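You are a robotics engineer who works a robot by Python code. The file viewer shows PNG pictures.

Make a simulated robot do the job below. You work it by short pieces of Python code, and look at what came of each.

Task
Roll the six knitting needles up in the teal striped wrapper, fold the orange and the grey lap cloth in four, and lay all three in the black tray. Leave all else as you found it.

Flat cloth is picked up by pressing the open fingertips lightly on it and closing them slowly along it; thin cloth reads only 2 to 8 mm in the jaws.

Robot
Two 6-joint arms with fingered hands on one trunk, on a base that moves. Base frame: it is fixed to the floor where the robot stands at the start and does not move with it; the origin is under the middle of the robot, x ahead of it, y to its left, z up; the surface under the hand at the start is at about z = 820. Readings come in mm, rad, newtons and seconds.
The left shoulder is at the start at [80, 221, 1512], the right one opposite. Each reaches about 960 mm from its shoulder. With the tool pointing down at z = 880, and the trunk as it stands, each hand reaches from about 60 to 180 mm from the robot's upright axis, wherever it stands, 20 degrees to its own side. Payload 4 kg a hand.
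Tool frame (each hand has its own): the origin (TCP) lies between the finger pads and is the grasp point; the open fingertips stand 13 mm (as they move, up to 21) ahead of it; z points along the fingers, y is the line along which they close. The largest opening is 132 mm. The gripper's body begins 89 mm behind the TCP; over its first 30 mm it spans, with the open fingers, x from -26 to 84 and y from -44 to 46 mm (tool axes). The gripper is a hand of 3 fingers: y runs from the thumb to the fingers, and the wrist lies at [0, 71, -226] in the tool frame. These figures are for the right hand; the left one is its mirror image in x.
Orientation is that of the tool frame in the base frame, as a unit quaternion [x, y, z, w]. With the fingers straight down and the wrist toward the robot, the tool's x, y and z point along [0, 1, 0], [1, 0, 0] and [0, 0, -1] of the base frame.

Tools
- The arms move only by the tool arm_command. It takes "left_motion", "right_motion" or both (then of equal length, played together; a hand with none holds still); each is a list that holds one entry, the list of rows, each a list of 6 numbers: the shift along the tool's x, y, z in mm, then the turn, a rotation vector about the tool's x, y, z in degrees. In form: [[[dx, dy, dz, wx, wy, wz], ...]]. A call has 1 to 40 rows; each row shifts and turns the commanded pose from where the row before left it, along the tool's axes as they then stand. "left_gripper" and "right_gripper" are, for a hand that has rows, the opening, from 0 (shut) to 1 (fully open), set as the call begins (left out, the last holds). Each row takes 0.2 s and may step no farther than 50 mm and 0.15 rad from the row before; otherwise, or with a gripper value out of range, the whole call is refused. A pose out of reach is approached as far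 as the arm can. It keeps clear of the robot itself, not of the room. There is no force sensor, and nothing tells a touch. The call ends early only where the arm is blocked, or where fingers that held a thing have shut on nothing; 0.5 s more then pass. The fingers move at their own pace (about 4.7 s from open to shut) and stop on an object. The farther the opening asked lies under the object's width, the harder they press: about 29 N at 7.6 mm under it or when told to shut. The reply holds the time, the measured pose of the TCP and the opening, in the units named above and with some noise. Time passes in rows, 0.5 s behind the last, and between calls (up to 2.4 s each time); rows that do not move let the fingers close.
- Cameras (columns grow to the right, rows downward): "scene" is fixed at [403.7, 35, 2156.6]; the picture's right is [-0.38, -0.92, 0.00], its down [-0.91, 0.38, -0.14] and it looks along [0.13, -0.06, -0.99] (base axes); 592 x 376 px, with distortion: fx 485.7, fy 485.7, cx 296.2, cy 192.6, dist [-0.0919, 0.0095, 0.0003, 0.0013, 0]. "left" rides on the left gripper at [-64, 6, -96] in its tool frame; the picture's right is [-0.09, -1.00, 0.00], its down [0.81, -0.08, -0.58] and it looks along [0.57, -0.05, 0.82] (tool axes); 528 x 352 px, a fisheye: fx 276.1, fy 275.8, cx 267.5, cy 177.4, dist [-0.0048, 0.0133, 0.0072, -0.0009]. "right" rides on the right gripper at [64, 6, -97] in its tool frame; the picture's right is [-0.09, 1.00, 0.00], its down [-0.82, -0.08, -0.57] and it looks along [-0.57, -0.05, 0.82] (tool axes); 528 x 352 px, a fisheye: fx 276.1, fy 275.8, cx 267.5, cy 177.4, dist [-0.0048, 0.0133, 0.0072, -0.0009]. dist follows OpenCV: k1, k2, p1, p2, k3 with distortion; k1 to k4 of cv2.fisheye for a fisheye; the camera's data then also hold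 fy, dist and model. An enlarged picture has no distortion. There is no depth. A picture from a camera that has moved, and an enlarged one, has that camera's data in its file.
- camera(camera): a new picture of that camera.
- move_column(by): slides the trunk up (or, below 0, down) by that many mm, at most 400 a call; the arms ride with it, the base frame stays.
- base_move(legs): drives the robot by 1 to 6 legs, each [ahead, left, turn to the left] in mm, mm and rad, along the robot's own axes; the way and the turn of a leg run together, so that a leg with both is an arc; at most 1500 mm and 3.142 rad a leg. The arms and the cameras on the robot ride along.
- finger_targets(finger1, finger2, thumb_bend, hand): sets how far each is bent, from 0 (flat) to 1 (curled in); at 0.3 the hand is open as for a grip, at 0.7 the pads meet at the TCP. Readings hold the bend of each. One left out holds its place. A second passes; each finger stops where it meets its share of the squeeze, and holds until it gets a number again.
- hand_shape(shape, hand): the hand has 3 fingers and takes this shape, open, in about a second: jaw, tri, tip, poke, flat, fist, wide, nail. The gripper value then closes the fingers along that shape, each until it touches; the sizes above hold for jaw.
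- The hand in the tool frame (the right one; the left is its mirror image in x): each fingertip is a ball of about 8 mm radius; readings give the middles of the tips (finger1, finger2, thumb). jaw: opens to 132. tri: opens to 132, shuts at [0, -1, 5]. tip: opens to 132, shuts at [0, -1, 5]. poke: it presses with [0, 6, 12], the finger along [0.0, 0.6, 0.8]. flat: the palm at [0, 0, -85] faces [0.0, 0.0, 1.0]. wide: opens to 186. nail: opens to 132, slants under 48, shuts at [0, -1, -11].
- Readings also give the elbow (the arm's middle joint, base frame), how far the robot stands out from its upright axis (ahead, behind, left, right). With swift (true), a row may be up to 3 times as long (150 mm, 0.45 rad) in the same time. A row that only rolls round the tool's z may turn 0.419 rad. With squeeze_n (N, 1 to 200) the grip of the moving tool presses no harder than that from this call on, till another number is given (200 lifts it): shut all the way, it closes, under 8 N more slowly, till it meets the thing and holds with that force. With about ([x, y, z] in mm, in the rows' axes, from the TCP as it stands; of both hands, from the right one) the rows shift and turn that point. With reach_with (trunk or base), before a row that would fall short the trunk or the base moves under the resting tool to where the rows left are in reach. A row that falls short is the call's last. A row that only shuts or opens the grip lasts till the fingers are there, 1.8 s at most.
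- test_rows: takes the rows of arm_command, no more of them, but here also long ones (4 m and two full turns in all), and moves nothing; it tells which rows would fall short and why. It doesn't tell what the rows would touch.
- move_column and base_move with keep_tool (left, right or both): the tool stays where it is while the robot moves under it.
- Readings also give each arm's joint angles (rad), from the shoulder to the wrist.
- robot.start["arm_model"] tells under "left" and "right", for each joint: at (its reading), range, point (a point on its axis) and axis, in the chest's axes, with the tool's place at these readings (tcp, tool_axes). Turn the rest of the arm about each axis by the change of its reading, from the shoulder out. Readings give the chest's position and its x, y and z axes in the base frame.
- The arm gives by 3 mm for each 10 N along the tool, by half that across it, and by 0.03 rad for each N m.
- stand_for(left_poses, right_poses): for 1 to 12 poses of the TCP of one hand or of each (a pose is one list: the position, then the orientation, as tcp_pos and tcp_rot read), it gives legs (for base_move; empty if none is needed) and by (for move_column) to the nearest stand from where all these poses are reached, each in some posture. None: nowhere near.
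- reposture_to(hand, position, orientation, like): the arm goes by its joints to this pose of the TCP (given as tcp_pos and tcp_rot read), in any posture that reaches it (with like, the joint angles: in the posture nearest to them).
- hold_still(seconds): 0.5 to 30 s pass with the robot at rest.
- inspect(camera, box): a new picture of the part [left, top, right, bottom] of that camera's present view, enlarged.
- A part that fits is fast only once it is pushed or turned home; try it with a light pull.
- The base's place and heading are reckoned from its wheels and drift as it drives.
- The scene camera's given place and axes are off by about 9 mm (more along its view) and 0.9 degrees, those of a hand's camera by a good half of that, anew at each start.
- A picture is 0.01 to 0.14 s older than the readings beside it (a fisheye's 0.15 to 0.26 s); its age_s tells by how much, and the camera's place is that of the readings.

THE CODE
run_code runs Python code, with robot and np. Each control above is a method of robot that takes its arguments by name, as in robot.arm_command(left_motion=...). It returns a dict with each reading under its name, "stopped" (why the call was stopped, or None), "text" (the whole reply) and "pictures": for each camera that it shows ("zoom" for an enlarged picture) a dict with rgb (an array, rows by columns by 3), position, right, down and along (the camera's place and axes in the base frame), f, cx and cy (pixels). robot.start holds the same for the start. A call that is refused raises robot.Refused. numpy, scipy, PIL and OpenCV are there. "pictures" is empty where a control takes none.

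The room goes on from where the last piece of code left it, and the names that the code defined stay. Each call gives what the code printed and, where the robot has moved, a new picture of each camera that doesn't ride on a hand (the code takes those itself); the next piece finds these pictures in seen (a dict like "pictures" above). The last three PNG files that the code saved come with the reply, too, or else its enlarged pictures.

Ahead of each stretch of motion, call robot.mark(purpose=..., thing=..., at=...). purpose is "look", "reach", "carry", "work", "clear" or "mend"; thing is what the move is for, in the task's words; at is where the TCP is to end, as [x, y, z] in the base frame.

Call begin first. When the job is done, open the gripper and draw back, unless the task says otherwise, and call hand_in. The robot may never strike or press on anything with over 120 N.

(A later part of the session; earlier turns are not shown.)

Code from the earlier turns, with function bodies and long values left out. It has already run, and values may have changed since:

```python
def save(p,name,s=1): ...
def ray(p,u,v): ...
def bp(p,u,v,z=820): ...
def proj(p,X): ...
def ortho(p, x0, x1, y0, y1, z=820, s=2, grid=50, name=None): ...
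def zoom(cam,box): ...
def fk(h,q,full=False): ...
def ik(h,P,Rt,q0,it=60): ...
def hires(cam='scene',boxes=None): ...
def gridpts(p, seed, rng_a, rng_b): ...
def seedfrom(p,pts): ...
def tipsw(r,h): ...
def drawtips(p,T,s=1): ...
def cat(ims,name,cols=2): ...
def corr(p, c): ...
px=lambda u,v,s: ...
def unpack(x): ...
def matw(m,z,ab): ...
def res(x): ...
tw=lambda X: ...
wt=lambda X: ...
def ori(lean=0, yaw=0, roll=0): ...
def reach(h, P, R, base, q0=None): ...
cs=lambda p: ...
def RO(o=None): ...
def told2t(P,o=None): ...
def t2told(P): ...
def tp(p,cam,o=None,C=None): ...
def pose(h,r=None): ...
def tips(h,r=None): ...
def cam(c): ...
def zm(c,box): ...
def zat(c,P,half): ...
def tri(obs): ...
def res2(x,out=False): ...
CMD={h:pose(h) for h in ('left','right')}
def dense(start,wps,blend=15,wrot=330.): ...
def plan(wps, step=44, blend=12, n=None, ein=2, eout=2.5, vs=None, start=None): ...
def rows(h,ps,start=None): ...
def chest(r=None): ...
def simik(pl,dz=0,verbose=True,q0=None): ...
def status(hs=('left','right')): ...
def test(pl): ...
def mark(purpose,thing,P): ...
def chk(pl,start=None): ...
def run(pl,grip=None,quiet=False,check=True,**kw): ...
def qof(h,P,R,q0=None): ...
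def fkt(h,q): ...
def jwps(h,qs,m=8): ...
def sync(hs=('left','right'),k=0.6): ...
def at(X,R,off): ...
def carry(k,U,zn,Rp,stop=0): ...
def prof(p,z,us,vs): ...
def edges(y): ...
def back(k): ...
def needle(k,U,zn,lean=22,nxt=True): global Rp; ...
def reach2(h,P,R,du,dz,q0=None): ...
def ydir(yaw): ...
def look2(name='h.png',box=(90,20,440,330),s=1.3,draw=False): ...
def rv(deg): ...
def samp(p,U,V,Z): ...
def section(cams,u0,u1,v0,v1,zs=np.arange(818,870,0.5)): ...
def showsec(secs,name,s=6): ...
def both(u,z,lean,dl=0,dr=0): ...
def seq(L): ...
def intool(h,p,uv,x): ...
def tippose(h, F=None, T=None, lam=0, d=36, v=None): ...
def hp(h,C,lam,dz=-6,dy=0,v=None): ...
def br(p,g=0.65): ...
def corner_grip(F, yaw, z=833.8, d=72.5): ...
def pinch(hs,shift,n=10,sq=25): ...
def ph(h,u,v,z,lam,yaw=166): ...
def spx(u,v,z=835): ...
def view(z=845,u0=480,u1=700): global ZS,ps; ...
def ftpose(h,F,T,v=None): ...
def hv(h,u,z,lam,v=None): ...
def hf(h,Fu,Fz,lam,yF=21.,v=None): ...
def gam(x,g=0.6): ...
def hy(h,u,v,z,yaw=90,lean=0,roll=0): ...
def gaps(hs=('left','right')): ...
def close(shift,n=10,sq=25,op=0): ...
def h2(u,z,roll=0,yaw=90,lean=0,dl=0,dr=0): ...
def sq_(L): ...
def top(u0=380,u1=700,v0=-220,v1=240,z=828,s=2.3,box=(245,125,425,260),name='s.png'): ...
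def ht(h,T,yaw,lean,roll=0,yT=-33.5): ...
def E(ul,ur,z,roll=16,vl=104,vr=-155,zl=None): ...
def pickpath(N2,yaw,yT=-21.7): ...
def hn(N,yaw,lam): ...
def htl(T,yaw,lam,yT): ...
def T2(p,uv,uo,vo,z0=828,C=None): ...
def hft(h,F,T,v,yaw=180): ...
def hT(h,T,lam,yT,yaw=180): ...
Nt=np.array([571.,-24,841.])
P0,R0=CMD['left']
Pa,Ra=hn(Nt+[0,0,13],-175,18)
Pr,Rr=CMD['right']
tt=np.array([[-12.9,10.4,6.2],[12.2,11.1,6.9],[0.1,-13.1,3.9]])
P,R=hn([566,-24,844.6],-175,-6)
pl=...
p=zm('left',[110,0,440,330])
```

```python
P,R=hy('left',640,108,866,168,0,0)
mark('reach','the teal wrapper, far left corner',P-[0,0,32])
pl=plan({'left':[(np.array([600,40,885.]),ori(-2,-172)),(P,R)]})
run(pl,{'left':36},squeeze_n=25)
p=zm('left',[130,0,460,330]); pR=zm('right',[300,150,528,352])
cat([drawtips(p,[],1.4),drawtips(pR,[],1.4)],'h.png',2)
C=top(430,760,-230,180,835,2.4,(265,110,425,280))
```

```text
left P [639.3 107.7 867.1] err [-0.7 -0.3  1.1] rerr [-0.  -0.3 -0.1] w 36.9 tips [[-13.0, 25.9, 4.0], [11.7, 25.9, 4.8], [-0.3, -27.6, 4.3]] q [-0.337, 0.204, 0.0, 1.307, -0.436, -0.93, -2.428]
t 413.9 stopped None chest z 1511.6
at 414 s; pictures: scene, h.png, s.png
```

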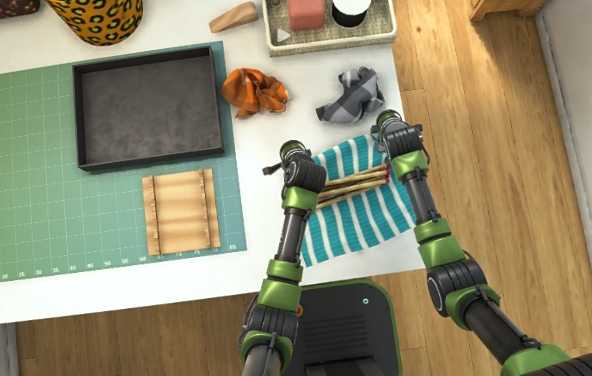

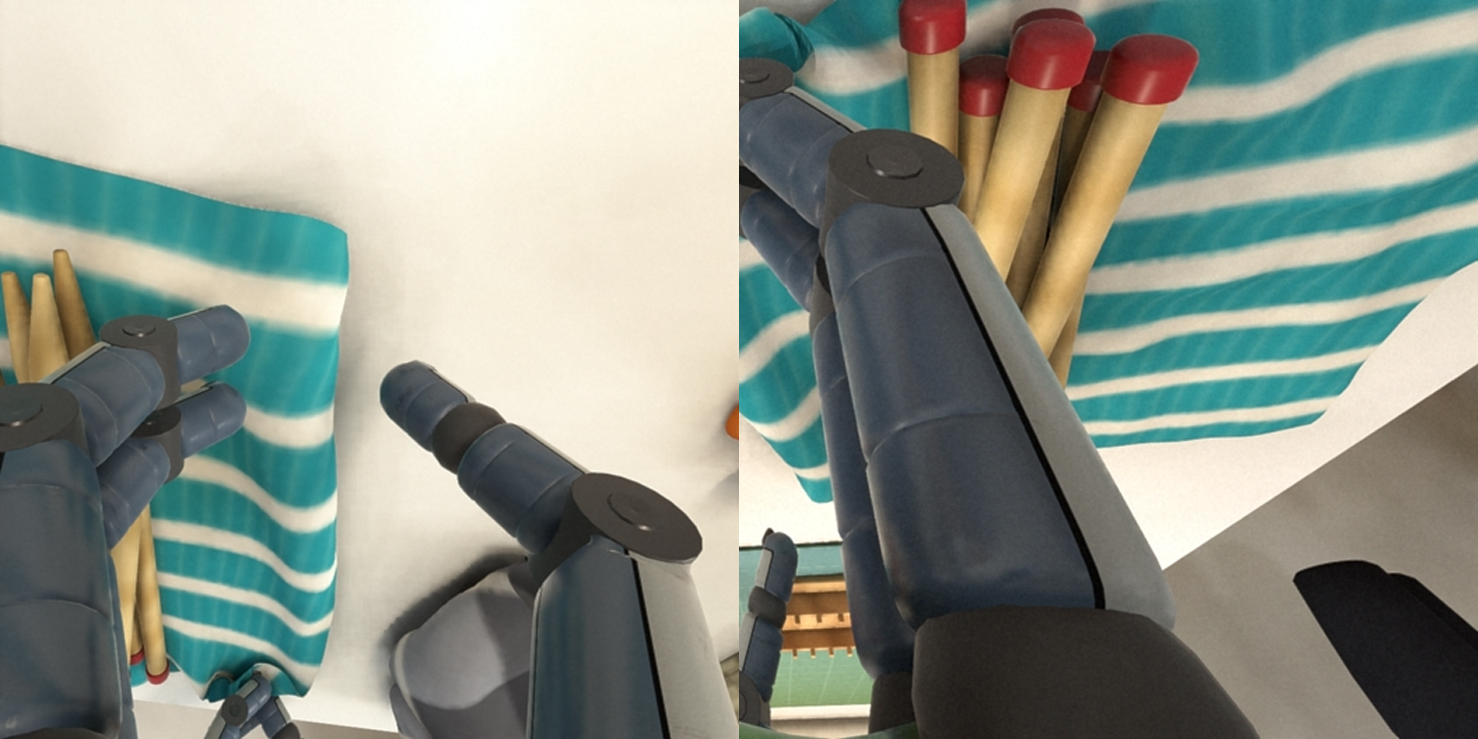

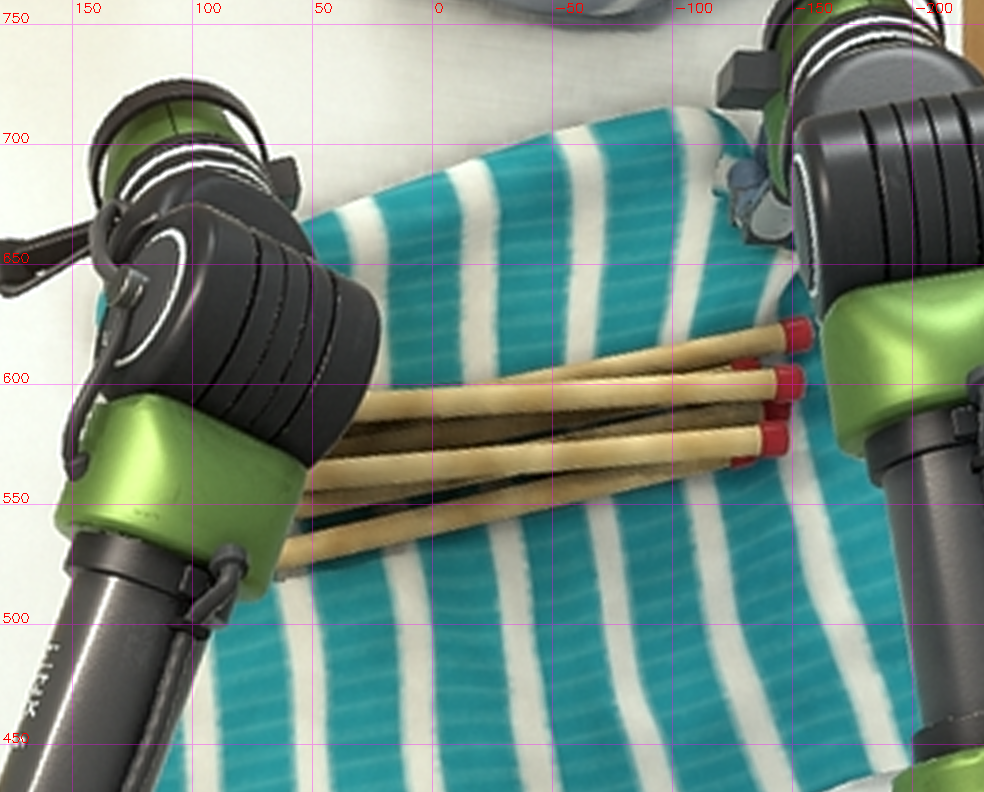

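```python
P,R=hy('left',638.5,117,833.7,168,0,0)
mark('reach','the teal wrapper, far left corner',P)
run(plan({'left':[(P+[0,0,12],R),(P,R)]},n=5,blend=4))
p=zm('left',[130,40,410,320]); a=drawtips(p,[],1.3)
cat([a],'h.png',1)
```

```text
left P [639.3 116.6 836. ] err [ 0.8 -0.4  2.3] rerr [-0.  -0.3 -0.1] w 36.9 tips [[-13.0, 25.9, 4.0], [11.7, 25.9, 4.8], [-0.3, -27.6, 4.3]] q [-0.319, 0.216, 0.0, 1.197, -0.459, -0.836, -2.395]
t 415.2 stopped None chest z 1511.6
at 415 s; pictures: scene, h.png
```

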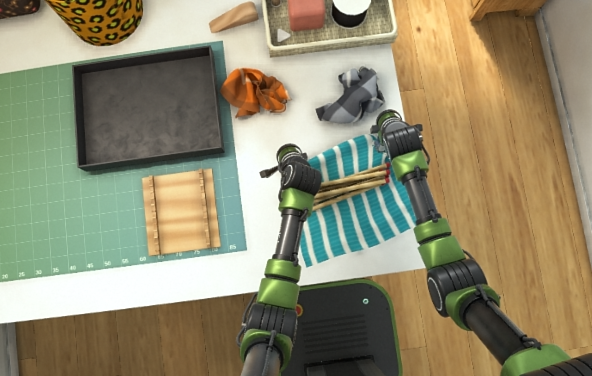

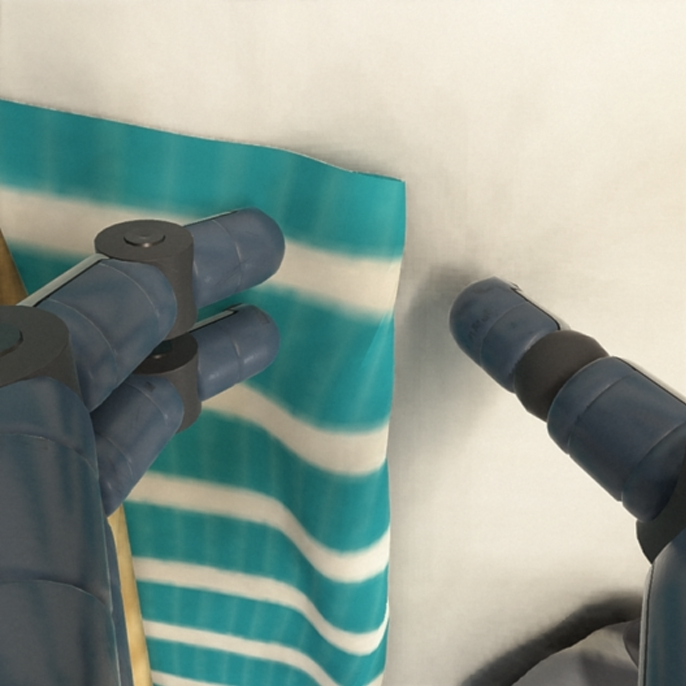

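```python
a=zat('right',np.array([640,110,830.]),32); b=zat('left',np.array([640,125,826.]),55)
c=zm('right',[200,200,350,350])
cat([a['rgb'],b['rgb'],c['rgb']],'z.png',3)
print(tips('left'))
```

```text
[[611.253 124.009 831.872]
 [616.353  99.84  831.104]
 [666.223 122.622 831.818]]
at 415 s; pictures: z.png
```

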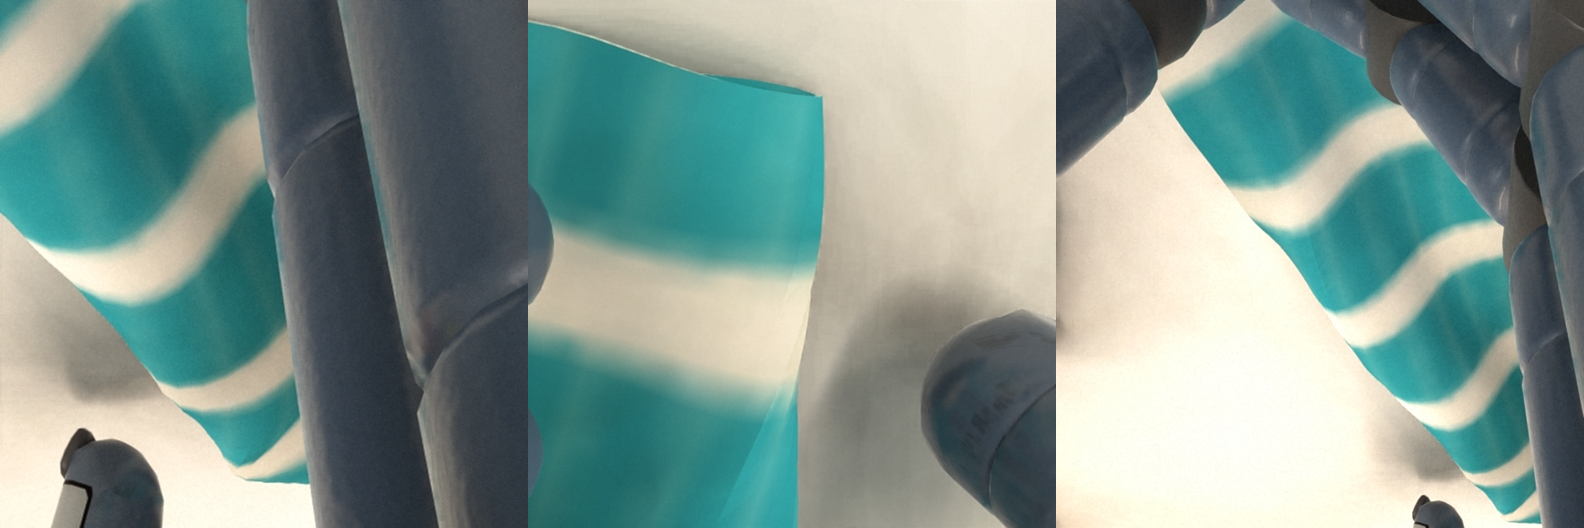

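```python
print(tri([(b,(272,413)),(a,(232,462))]))
print(tri([(b,(287,270)),(a,(245,478))]))
print(tri([(p,(390/1.3,420/1.3)),(a,(178,413))]), tri([(p,(385/1.3,462/1.3)),(a,(160,385))]))
print(tri([(p,(388/1.3,530/1.3)),(a,(85,285))]), tri([(p,(388/1.3,570/1.3)),(a,(28,240))]))
```

```text
(array([645.299, 115.087, 833.176]), [np.float64(0.7603837812493822), np.float64(0.7603837812496046)])
(array([641.97 , 128.932, 831.01 ]), [np.float64(0.9843738392840641), np.float64(0.9843738392839737)])
(array([654.449,  88.859, 834.546]), [np.float64(1.3943993177944052), np.float64(1.3943993177944154)]) (array([657.729,  75.495, 835.438]), [np.float64(1.1519917675461735), np.float64(1.1519917675460718)])
(array([668.956,  46.141, 832.852]), [np.float64(0.5033215868857449), np.float64(0.5033215868854651)]) (array([676.134,  28.321, 833.792]), [np.float64(1.1625655502805374), np.float64(1.1625655502806398)])
at 415 s; pictures: none, as the robot has not moved
```

```python
P0,R0=CMD['left']
R1=ori(3.5,-168); F=P0+R0@np.array([0,26,4.4])
P1=F-R1@np.array([0,26,4.4])+[0,0,0.5]
yd=R0[:,1].copy(); yd[2]=0
P2=P1+yd*13+[0,0,0.3]
mark('work','the teal wrapper, far left corner',P2)
seq=[(P1,R1)]*2+[(P1+(P2-P1)*k/14,ori(3.5-1.0*k/14,-168)) for k in range(1,15)]+[(P2,ori(2.5,-168))]*2
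run({'left':seq},{'left':0},squeeze_n=7)
print(gaps(('left',)))
b=zm('left',[170,80,370,280]); a=zat('right',np.array([630,110,835.]),40)
cat([a['rgb'],b['rgb']],'z.png',2)
```

```text
left P [626.6 114.1 835.3] err [ 0.6 -0.2  2.4] rerr [-0.1 -0.1 -0.1] w 0.0 tips [[-12.1, 3.6, 4.6], [12.4, 3.6, 4.7], [0.5, -9.9, 3.8]] q [-0.321, 0.209, 0.0, 1.215, -0.417, -0.881, -2.424]
t 418.9 stopped None chest z 1511.6
{'left': (np.float64(13.5), np.float64(13.5))}
at 419 s; pictures: scene, z.png
```

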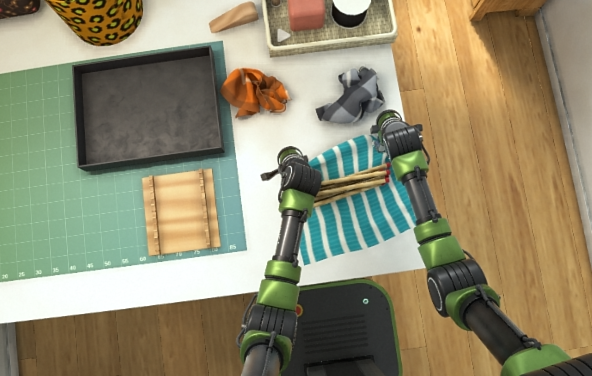

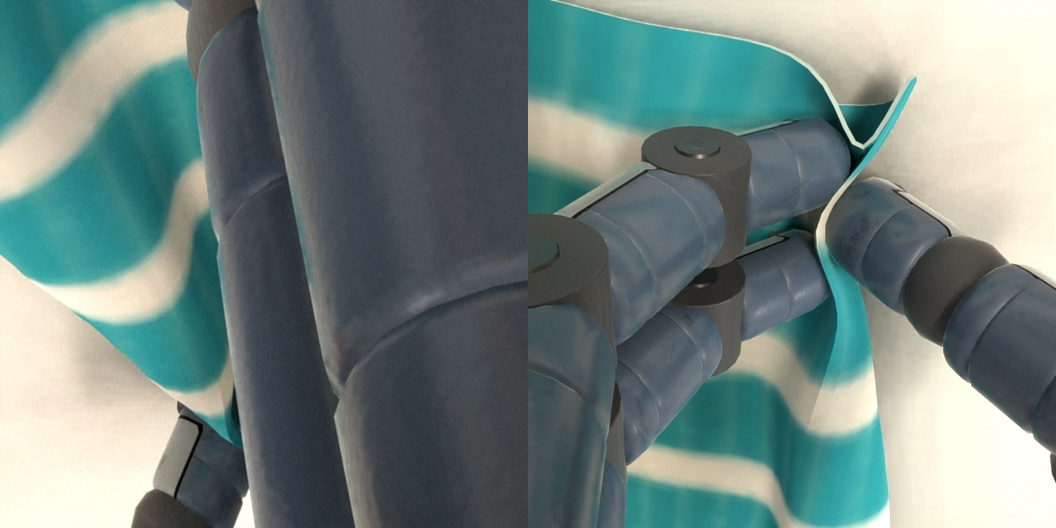

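```python
def hc(h,C,lam,yaw,yc=-1.5):
    R=ori(lam,yaw); return (np.array(C,float)-R@np.array([0,yc,4.4]),R)
wl=[hc('left',(622,113,848),-4,-168),hc('left',(606,109,864),-12,-168),hc('left',(584,105,870),-20,-168)]
wr=[hc('right',(679,-141,862),-5,180),hc('right',(655,-143,881),-12,182),hc('right',(625,-148,886),-20,183)]
mark('work','the teal wrapper, far flap over the needles',hc('left',(543,99,860),-40,-168)[0])
pl=plan({'left':wl,'right':wr},step=12,blend=6,eout=1.5)
print(len(pl['left']))
run(pl,{'left':0,'right':0},squeeze_n=15)
print(gaps(('left','right')))
look2('h.png',box=(110,20,440,350),s=1.4)
C=top(430,760,-230,180,840,2.4,(265,110,425,280))
```

```text
13
left P [581.5 104.9 875.1] err [0.3 0.5 1.5] rerr [-0.1 -0.3 -0. ] w 0.0 tips [[-12.1, 3.6, 4.6], [11.8, 4.0, 5.7], [-0.5, -8.2, 3.3]] q [-0.513, -0.082, 0.0, 1.553, -0.934, -0.805, -1.969]
right P [ 619.8 -147.7  891.3] err [-2.2  0.4  1.7] rerr [ 0.1  0.1 -0.3] w 0.0 tips [[11.2, 1.5, 3.8], [-12.5, 5.2, 6.5], [-0.7, -2.4, 3.6]] q [-0.126, -0.098, 0.0, 1.621, -0.126, -0.48, -2.995]
t 422.2 stopped None chest z 1511.6
{'left': (np.float64(11.8), np.float64(12.2)), 'right': (np.float64(3.9), np.float64(7.6))}
at 424 s; pictures: scene, h.png, s.png
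```

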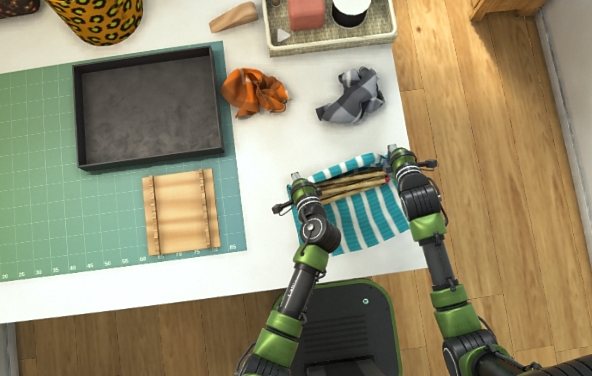

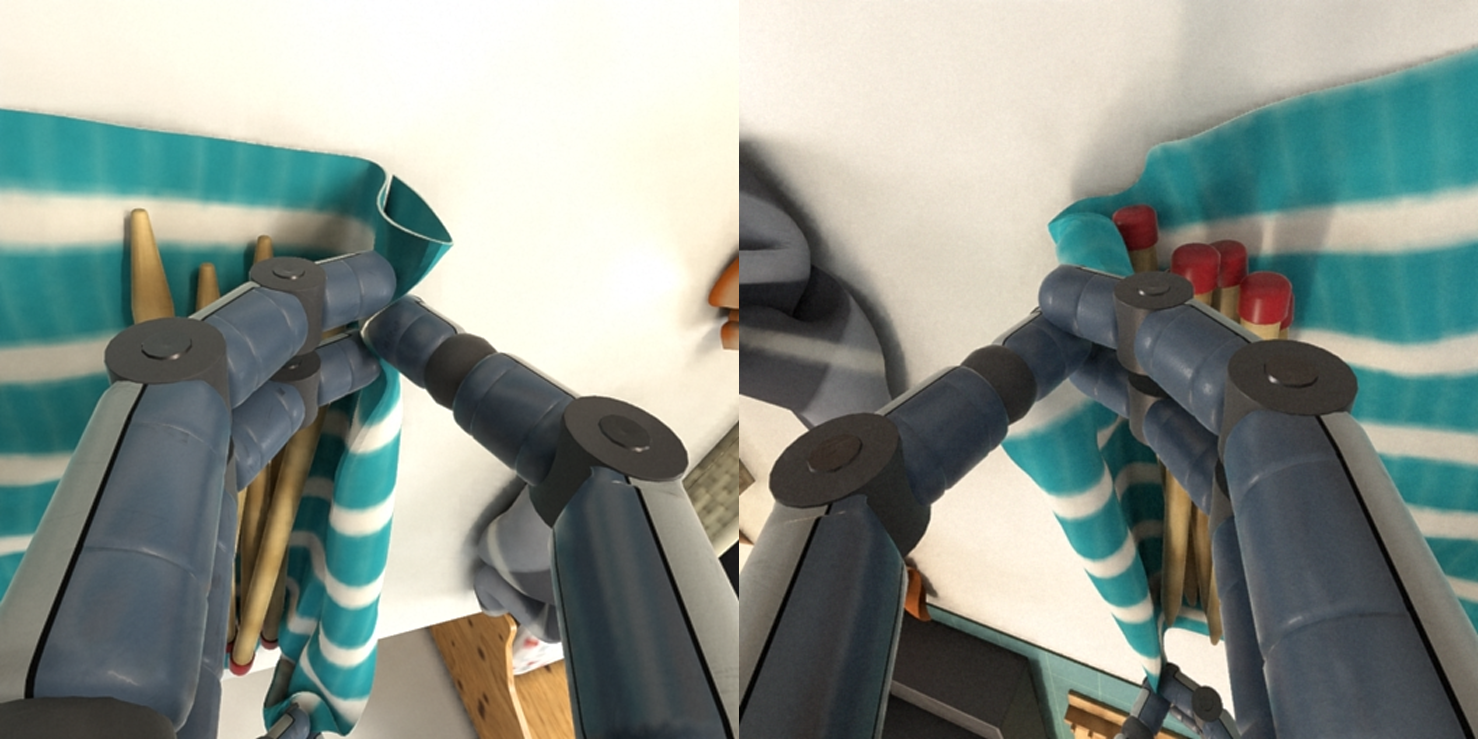

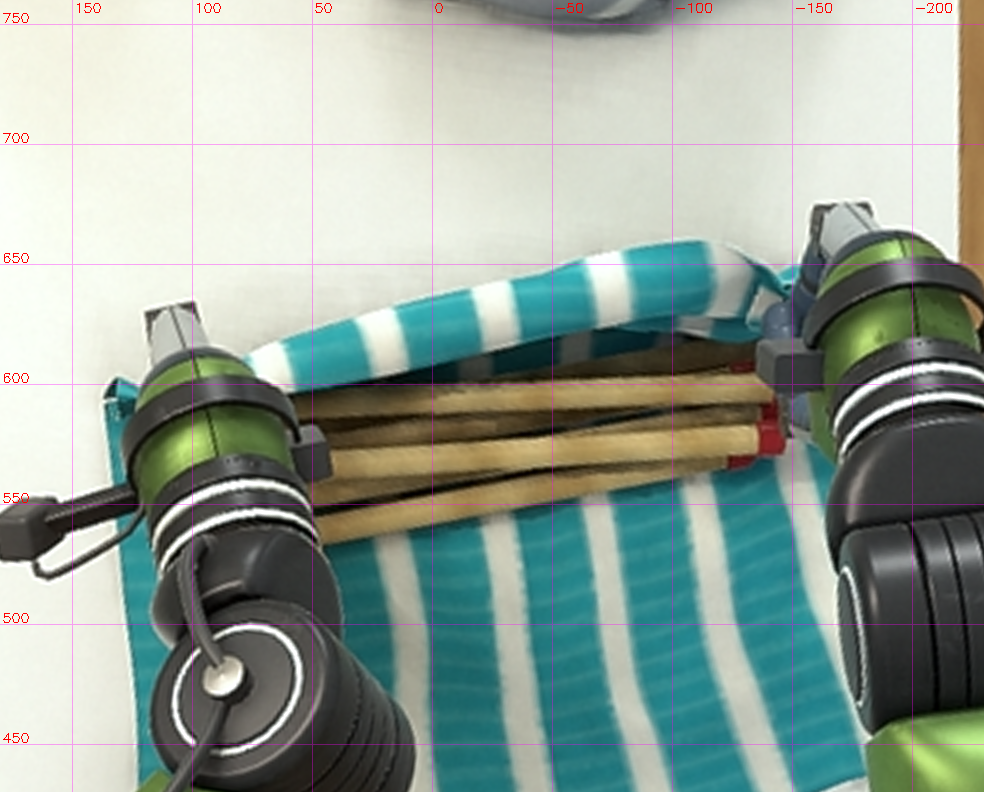

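```python
wl=[hc('left',(562,102,868),-30,-168),hc('left',(543,99,859),-40,-168)]
wr=[hc('right',(596,-151,880),-30,183),hc('right',(570,-154,865),-40,183)]
mark('work','the teal wrapper, far flap over the needles',wl[-1][0])
pl=plan({'left':wl,'right':wr},step=11,blend=6,ein=1.5)
print(len(pl['left']))
run(pl)
print(gaps(('left','right')))
look2('h.png',box=(110,20,440,350),s=1.4)
C=top(430,760,-230,180,845,2.4,(265,110,425,280))
```

```text
13
right hand would fall short row 10, 11 (row 10: the arm can't take that pose from this posture; short by 4.0 mm and 0.017 rad; another posture of the arm reaches the last pose; with reach_with the robot looks for a place from which the rows are in reach)
Traceback (most recent call last):
  File "code153", line 6, in <module>
    run(pl)
    ~~~^^^^
  File "code16", line 11, in run
    if check and not chk(pl): raise RuntimeError('would fall short')
                              ^^^^^^^^^^^^^^^^^^^^^^^^^^^^^^^^^^^^^^
RuntimeError: would fall short
at 424 s; pictures: scene
```

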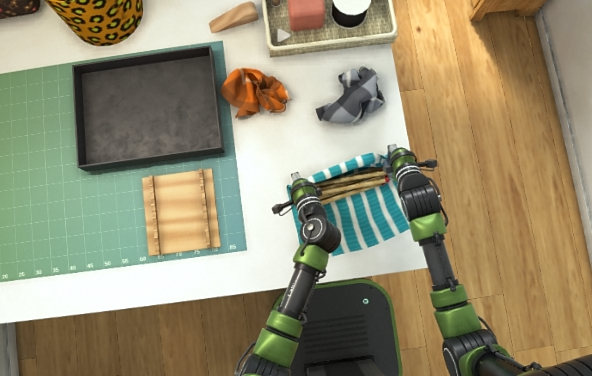

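```python
wr=[hc('right',(596,-151,880),-24,180),hc('right',(570,-154,865),-28,177)]
pl=plan({'left':wl,'right':wr},step=13,blend=6,ein=1.5)
print(len(pl['left']))
run(pl)
print(gaps(('left','right')))
look2('h.png',box=(110,20,440,350),s=1.4)
C=top(430,760,-230,180,845,2.4,(265,110,425,280))
```

```text
11
left P [539.5  98.5 862.4] err [0.4 0.4 1. ] rerr [-0.2 -0.1  0. ] w 0.0 tips [[-12.1, 3.6, 4.6], [11.8, 4.0, 5.7], [-0.5, -8.2, 3.3]] q [-0.744, -0.19, 0.0, 1.431, -1.597, -0.942, -1.283]
right P [ 564.2 -153.1  870.7] err [-2.4  0.7  2.5] rerr [ 0.2  0.1 -0. ] w 0.0 tips [[11.2, 1.5, 3.8], [-12.5, 5.2, 6.5], [-0.7, -2.4, 3.6]] q [-0.197, -0.274, 0.0, 1.651, -0.841, -0.298, -2.227]
t 429.3 stopped None chest z 1511.6
{'left': (np.float64(11.8), np.float64(12.2)), 'right': (np.float64(3.9), np.float64(7.6))}
at 431 s; pictures: scene, h.png, s.png
```

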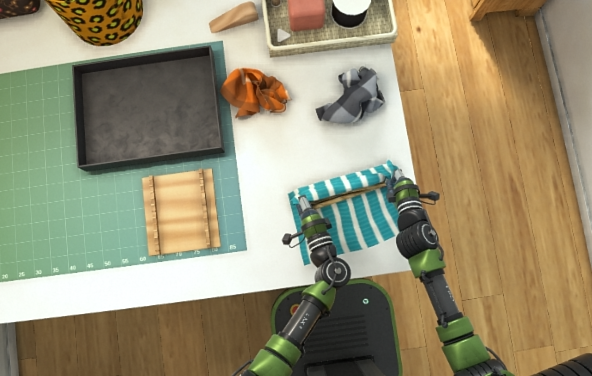

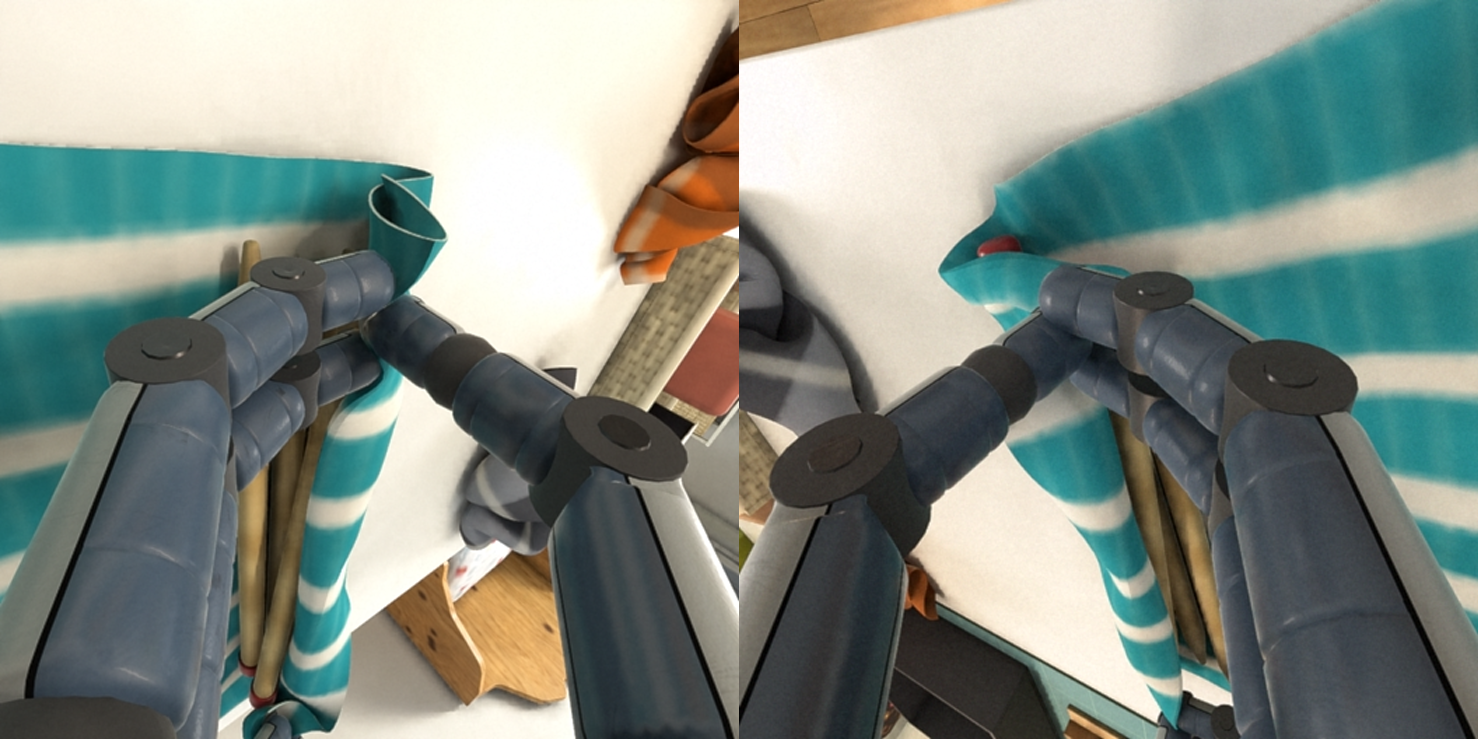

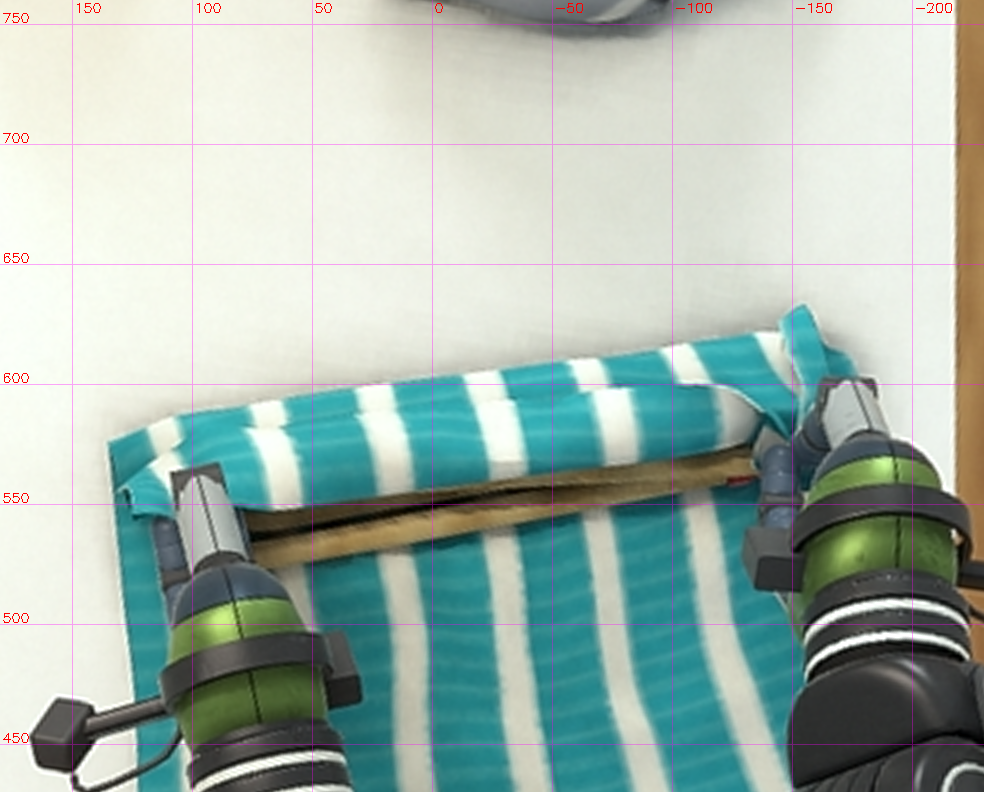

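```python
P0,R0=CMD['right']; T0=P0+R0@np.array([0,-2.4,3.6]); print(T0)
mark('clear','the teal wrapper, far right corner',P0+[-10,0,3])
seq=[]
for k,(yT,lam) in enumerate([(-2.4,-27),(-4,-25),(-7,-22),(-10,-19),(-13,-16),(-16,-13),(-19,-10),(-21,-8)]):
    seq.append(hT('right',T0+[0.6*k,0,0],lam,yT,177))
run({'right':seq},{'right':26},squeeze_n=25)
look2('h.png',box=(110,20,440,350),s=1.4)
C=top(430,760,-230,180,845,2.4,(265,110,425,280))
```

```text
[ 570.419 -154.022  866.129]
right P [ 551.2 -152.9  869.8] err [-2.1 -0.   2.6] rerr [ 0.3 -0.1 -0.1] w 26.1 tips [[12.2, 21.9, 4.8], [-12.7, 20.8, 4.9], [-0.4, -22.4, 4.8]] q [-0.157, -0.168, 0.0, 1.698, -0.225, -0.71, -2.829]
t 433.0 stopped None chest z 1511.6
at 434 s; pictures: scene, h.png, s.png
```

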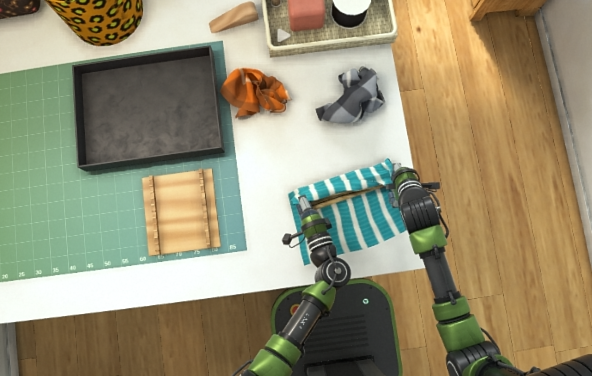

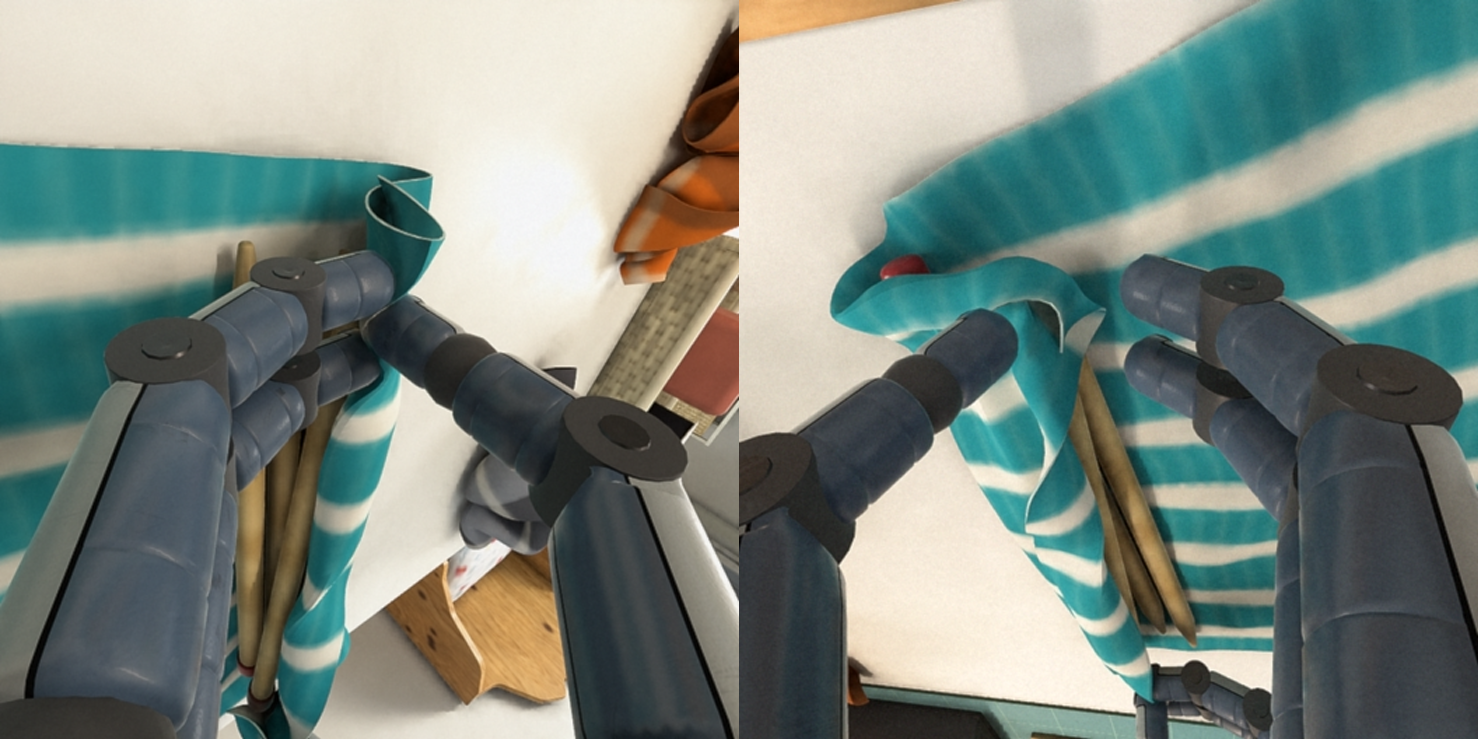

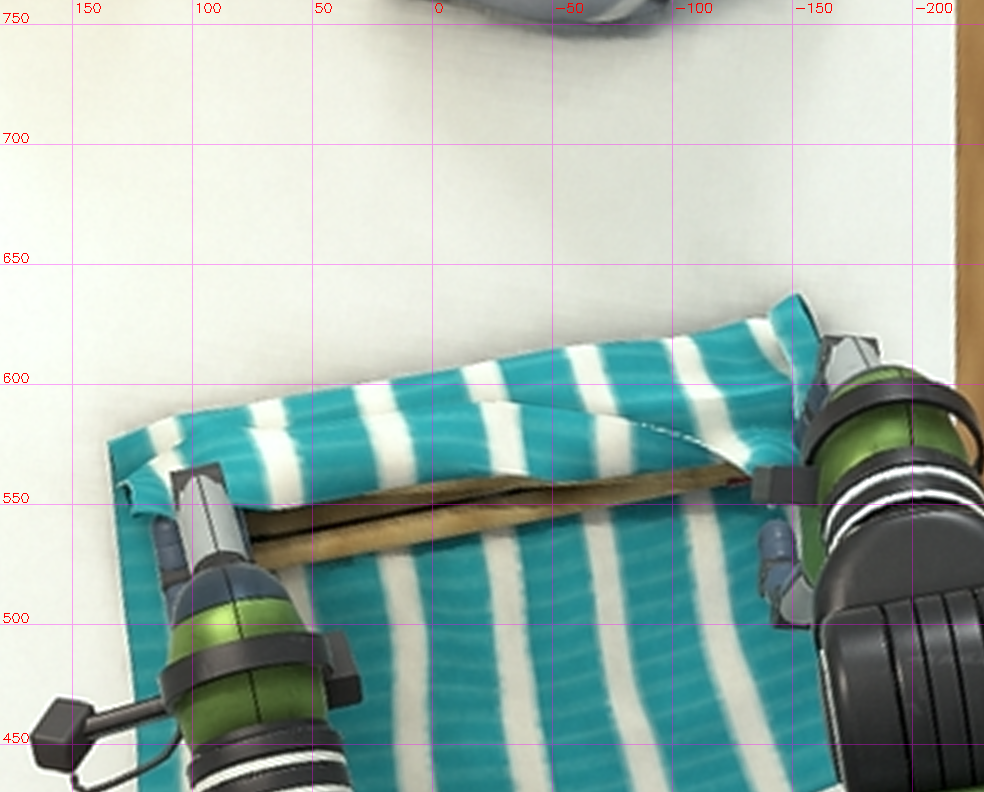

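```python
from scipy.interpolate import PchipInterpolator as PC
T0=CMD['right'][0]+CMD['right'][1]@np.array([0,-22.4,4.]); print(T0)
K=np.array([0,4,8,12,16,19]); W=np.array([T0,[556,-149,862],[550,-128,861],[553,-90,860.5],[546,-50,860.5],[537,-28,860]])
f=PC(K,W); fl=PC([0,8,19],[-8,12,14])
seq=[hT('right',f(k),float(fl(k)),-min(22.4+2.8*k,43.5),177) for k in range(1,20)]
mark('work','the teal wrapper, smoothing the flap',seq[-1][0])
run({'right':seq},{'right':70})
look2('h.png',box=(110,20,440,350),s=1.4)
C=top(430,760,-230,180,845,2.4,(265,110,425,280))
```

```text
[ 576.003 -154.094  866.324]
right P [493.8 -25.7 876.8] err [-2.   0.1  2.4] rerr [ 0.2  0.  -0.1] w 69.3 tips [[11.7, 42.6, 6.4], [-11.6, 43.4, 5.1], [0.5, -44.2, 3.6]] q [-0.468, -0.002, 0.0, 1.614, -0.23, -1.218, -2.594]
t 439.0 stopped None chest z 1511.6
at 440 s; pictures: scene, h.png, s.png
```

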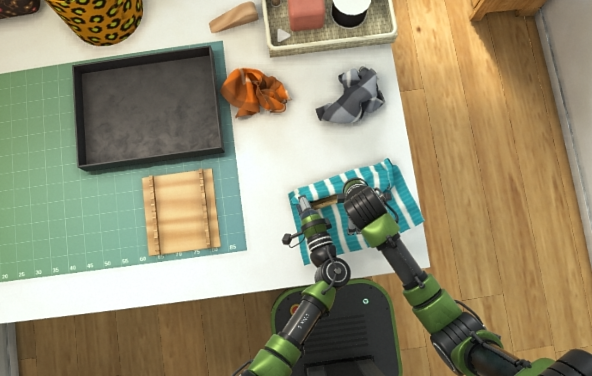

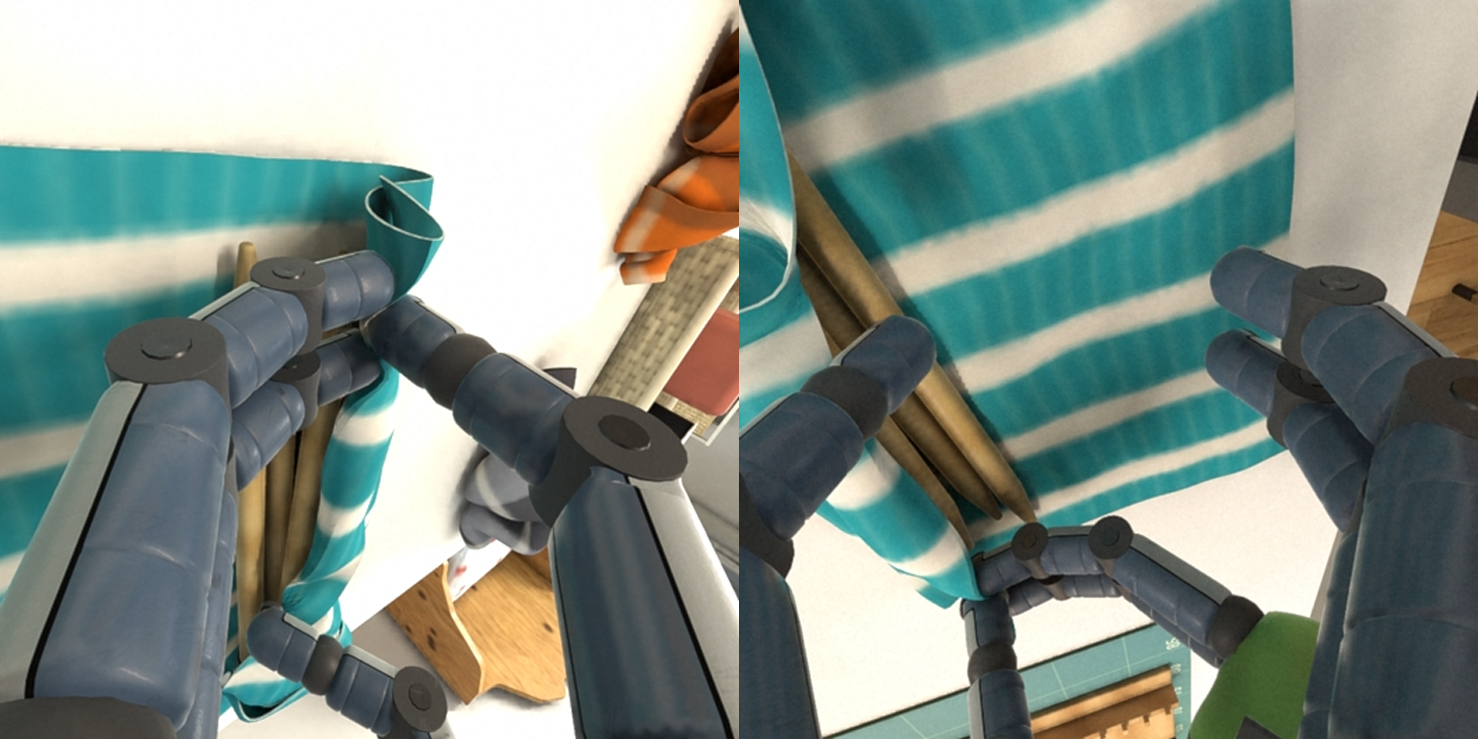

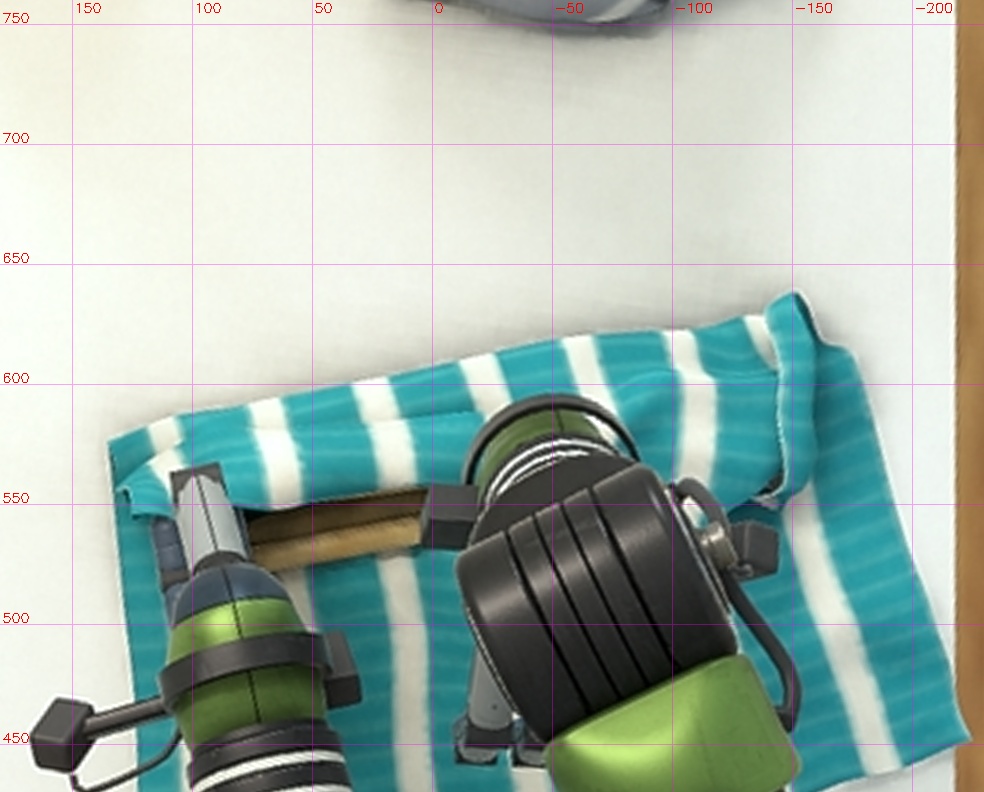

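```python
pR=cam('right'); pL=cam('left')
a=zm('right',[20,20,260,260]); b=zm('left',[210,200,360,350]); c=zm('scene',[330,155,400,215])
cat([a['rgb'],b['rgb'],c['rgb']],'z.png',3)
cat([pL['rgb'],pR['rgb']],'f.png',2)
print(tips('right'))
```

```text
[[450.333 -35.094 880.88 ]
 [451.122 -11.807 882.397]
 [535.706 -28.419 862.598]]
at 441 s; pictures: z.png, f.png
```

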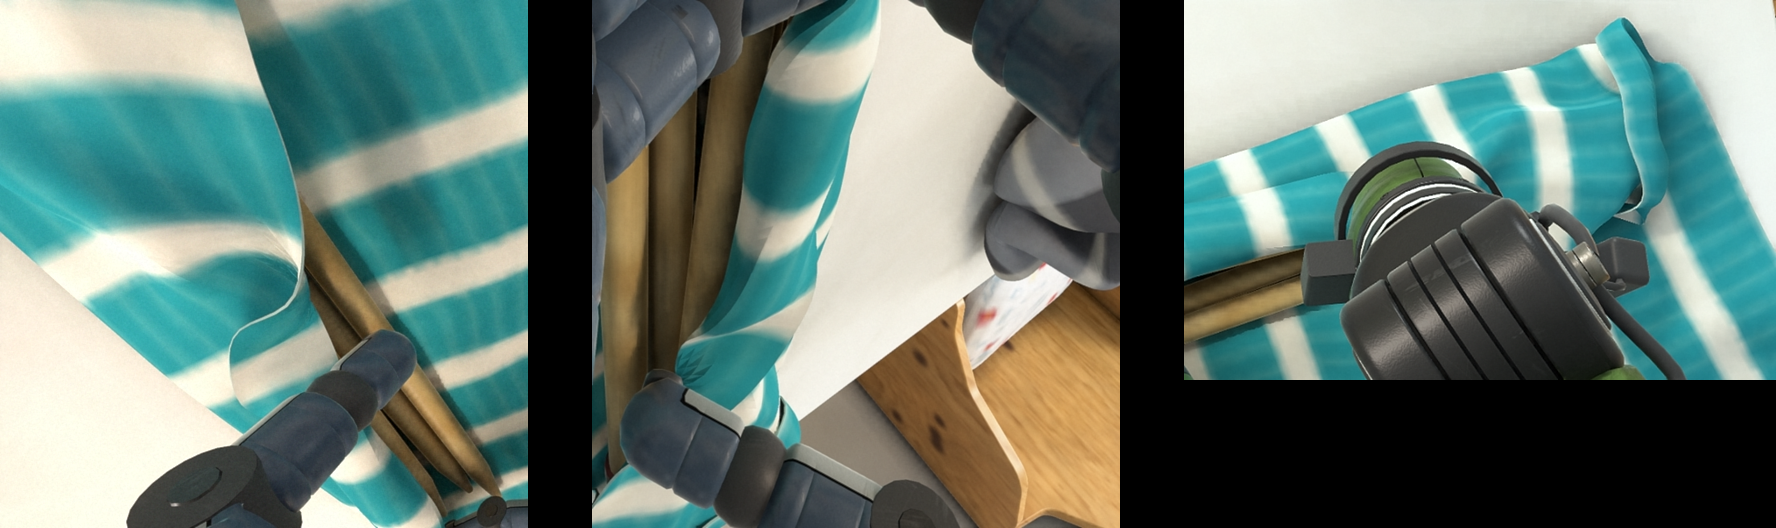

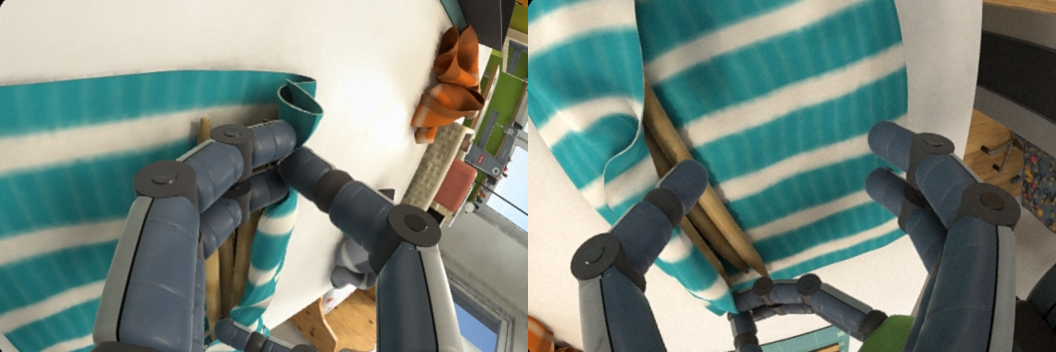

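```python
P0,R0=CMD['left']; T0=P0+R0@np.array([0,-8.2,3.3]); print(T0)
TR0=CMD['right'][0]+CMD['right'][1]@np.array([0,-43.5,4.])
n=10
fl=PC([0,n],[-40,-4]); 
seqL=[hT('left',T0+[0.2*k,0,0.0*k],float(fl(k)),-min(8.2+2.8*max(k-1,0),31),168) for k in range(1,n+1)]
f=PC([0,3,6,n],[TR0,TR0+[-8,-2,14],TR0+[-6,-6,34],TR0+[12,-12,46]])
seqR=[hT('right',f(k),14-1.0*k,-43.5,177) for k in range(1,n+1)]
mark('clear','the teal wrapper, far left corner',seqL[-1][0])
run({'left':seqL,'right':seqR},{'left':45,'right':70})
look2('h.png',box=(60,20,390,350),s=1.4)
C=top(430,760,-230,180,845,2.4,(265,110,425,280))
```

```text
[547.329  99.92  864.149]
left P [518.6  94.7 867. ] err [-0.2  1.3  1. ] rerr [-0.1 -0.3  0.1] w 45.3 tips [[-12.6, 30.8, 4.9], [12.1, 30.1, 4.8], [-0.3, -31.8, 4.6]] q [-0.518, -0.11, 0.0, 1.655, -0.588, -1.004, -2.217]
right P [503.9 -37.4 915.5] err [-2.   0.4  2.5] rerr [ 0.2 -0.  -0.1] w 69.3 tips [[11.7, 42.6, 6.4], [-11.6, 43.4, 5.1], [0.5, -44.2, 3.6]] q [-0.482, -0.086, 0.0, 1.801, -0.325, -1.171, -2.571]
t 443.4 stopped None chest z 1511.6
at 444 s; pictures: scene, h.png, s.png
```

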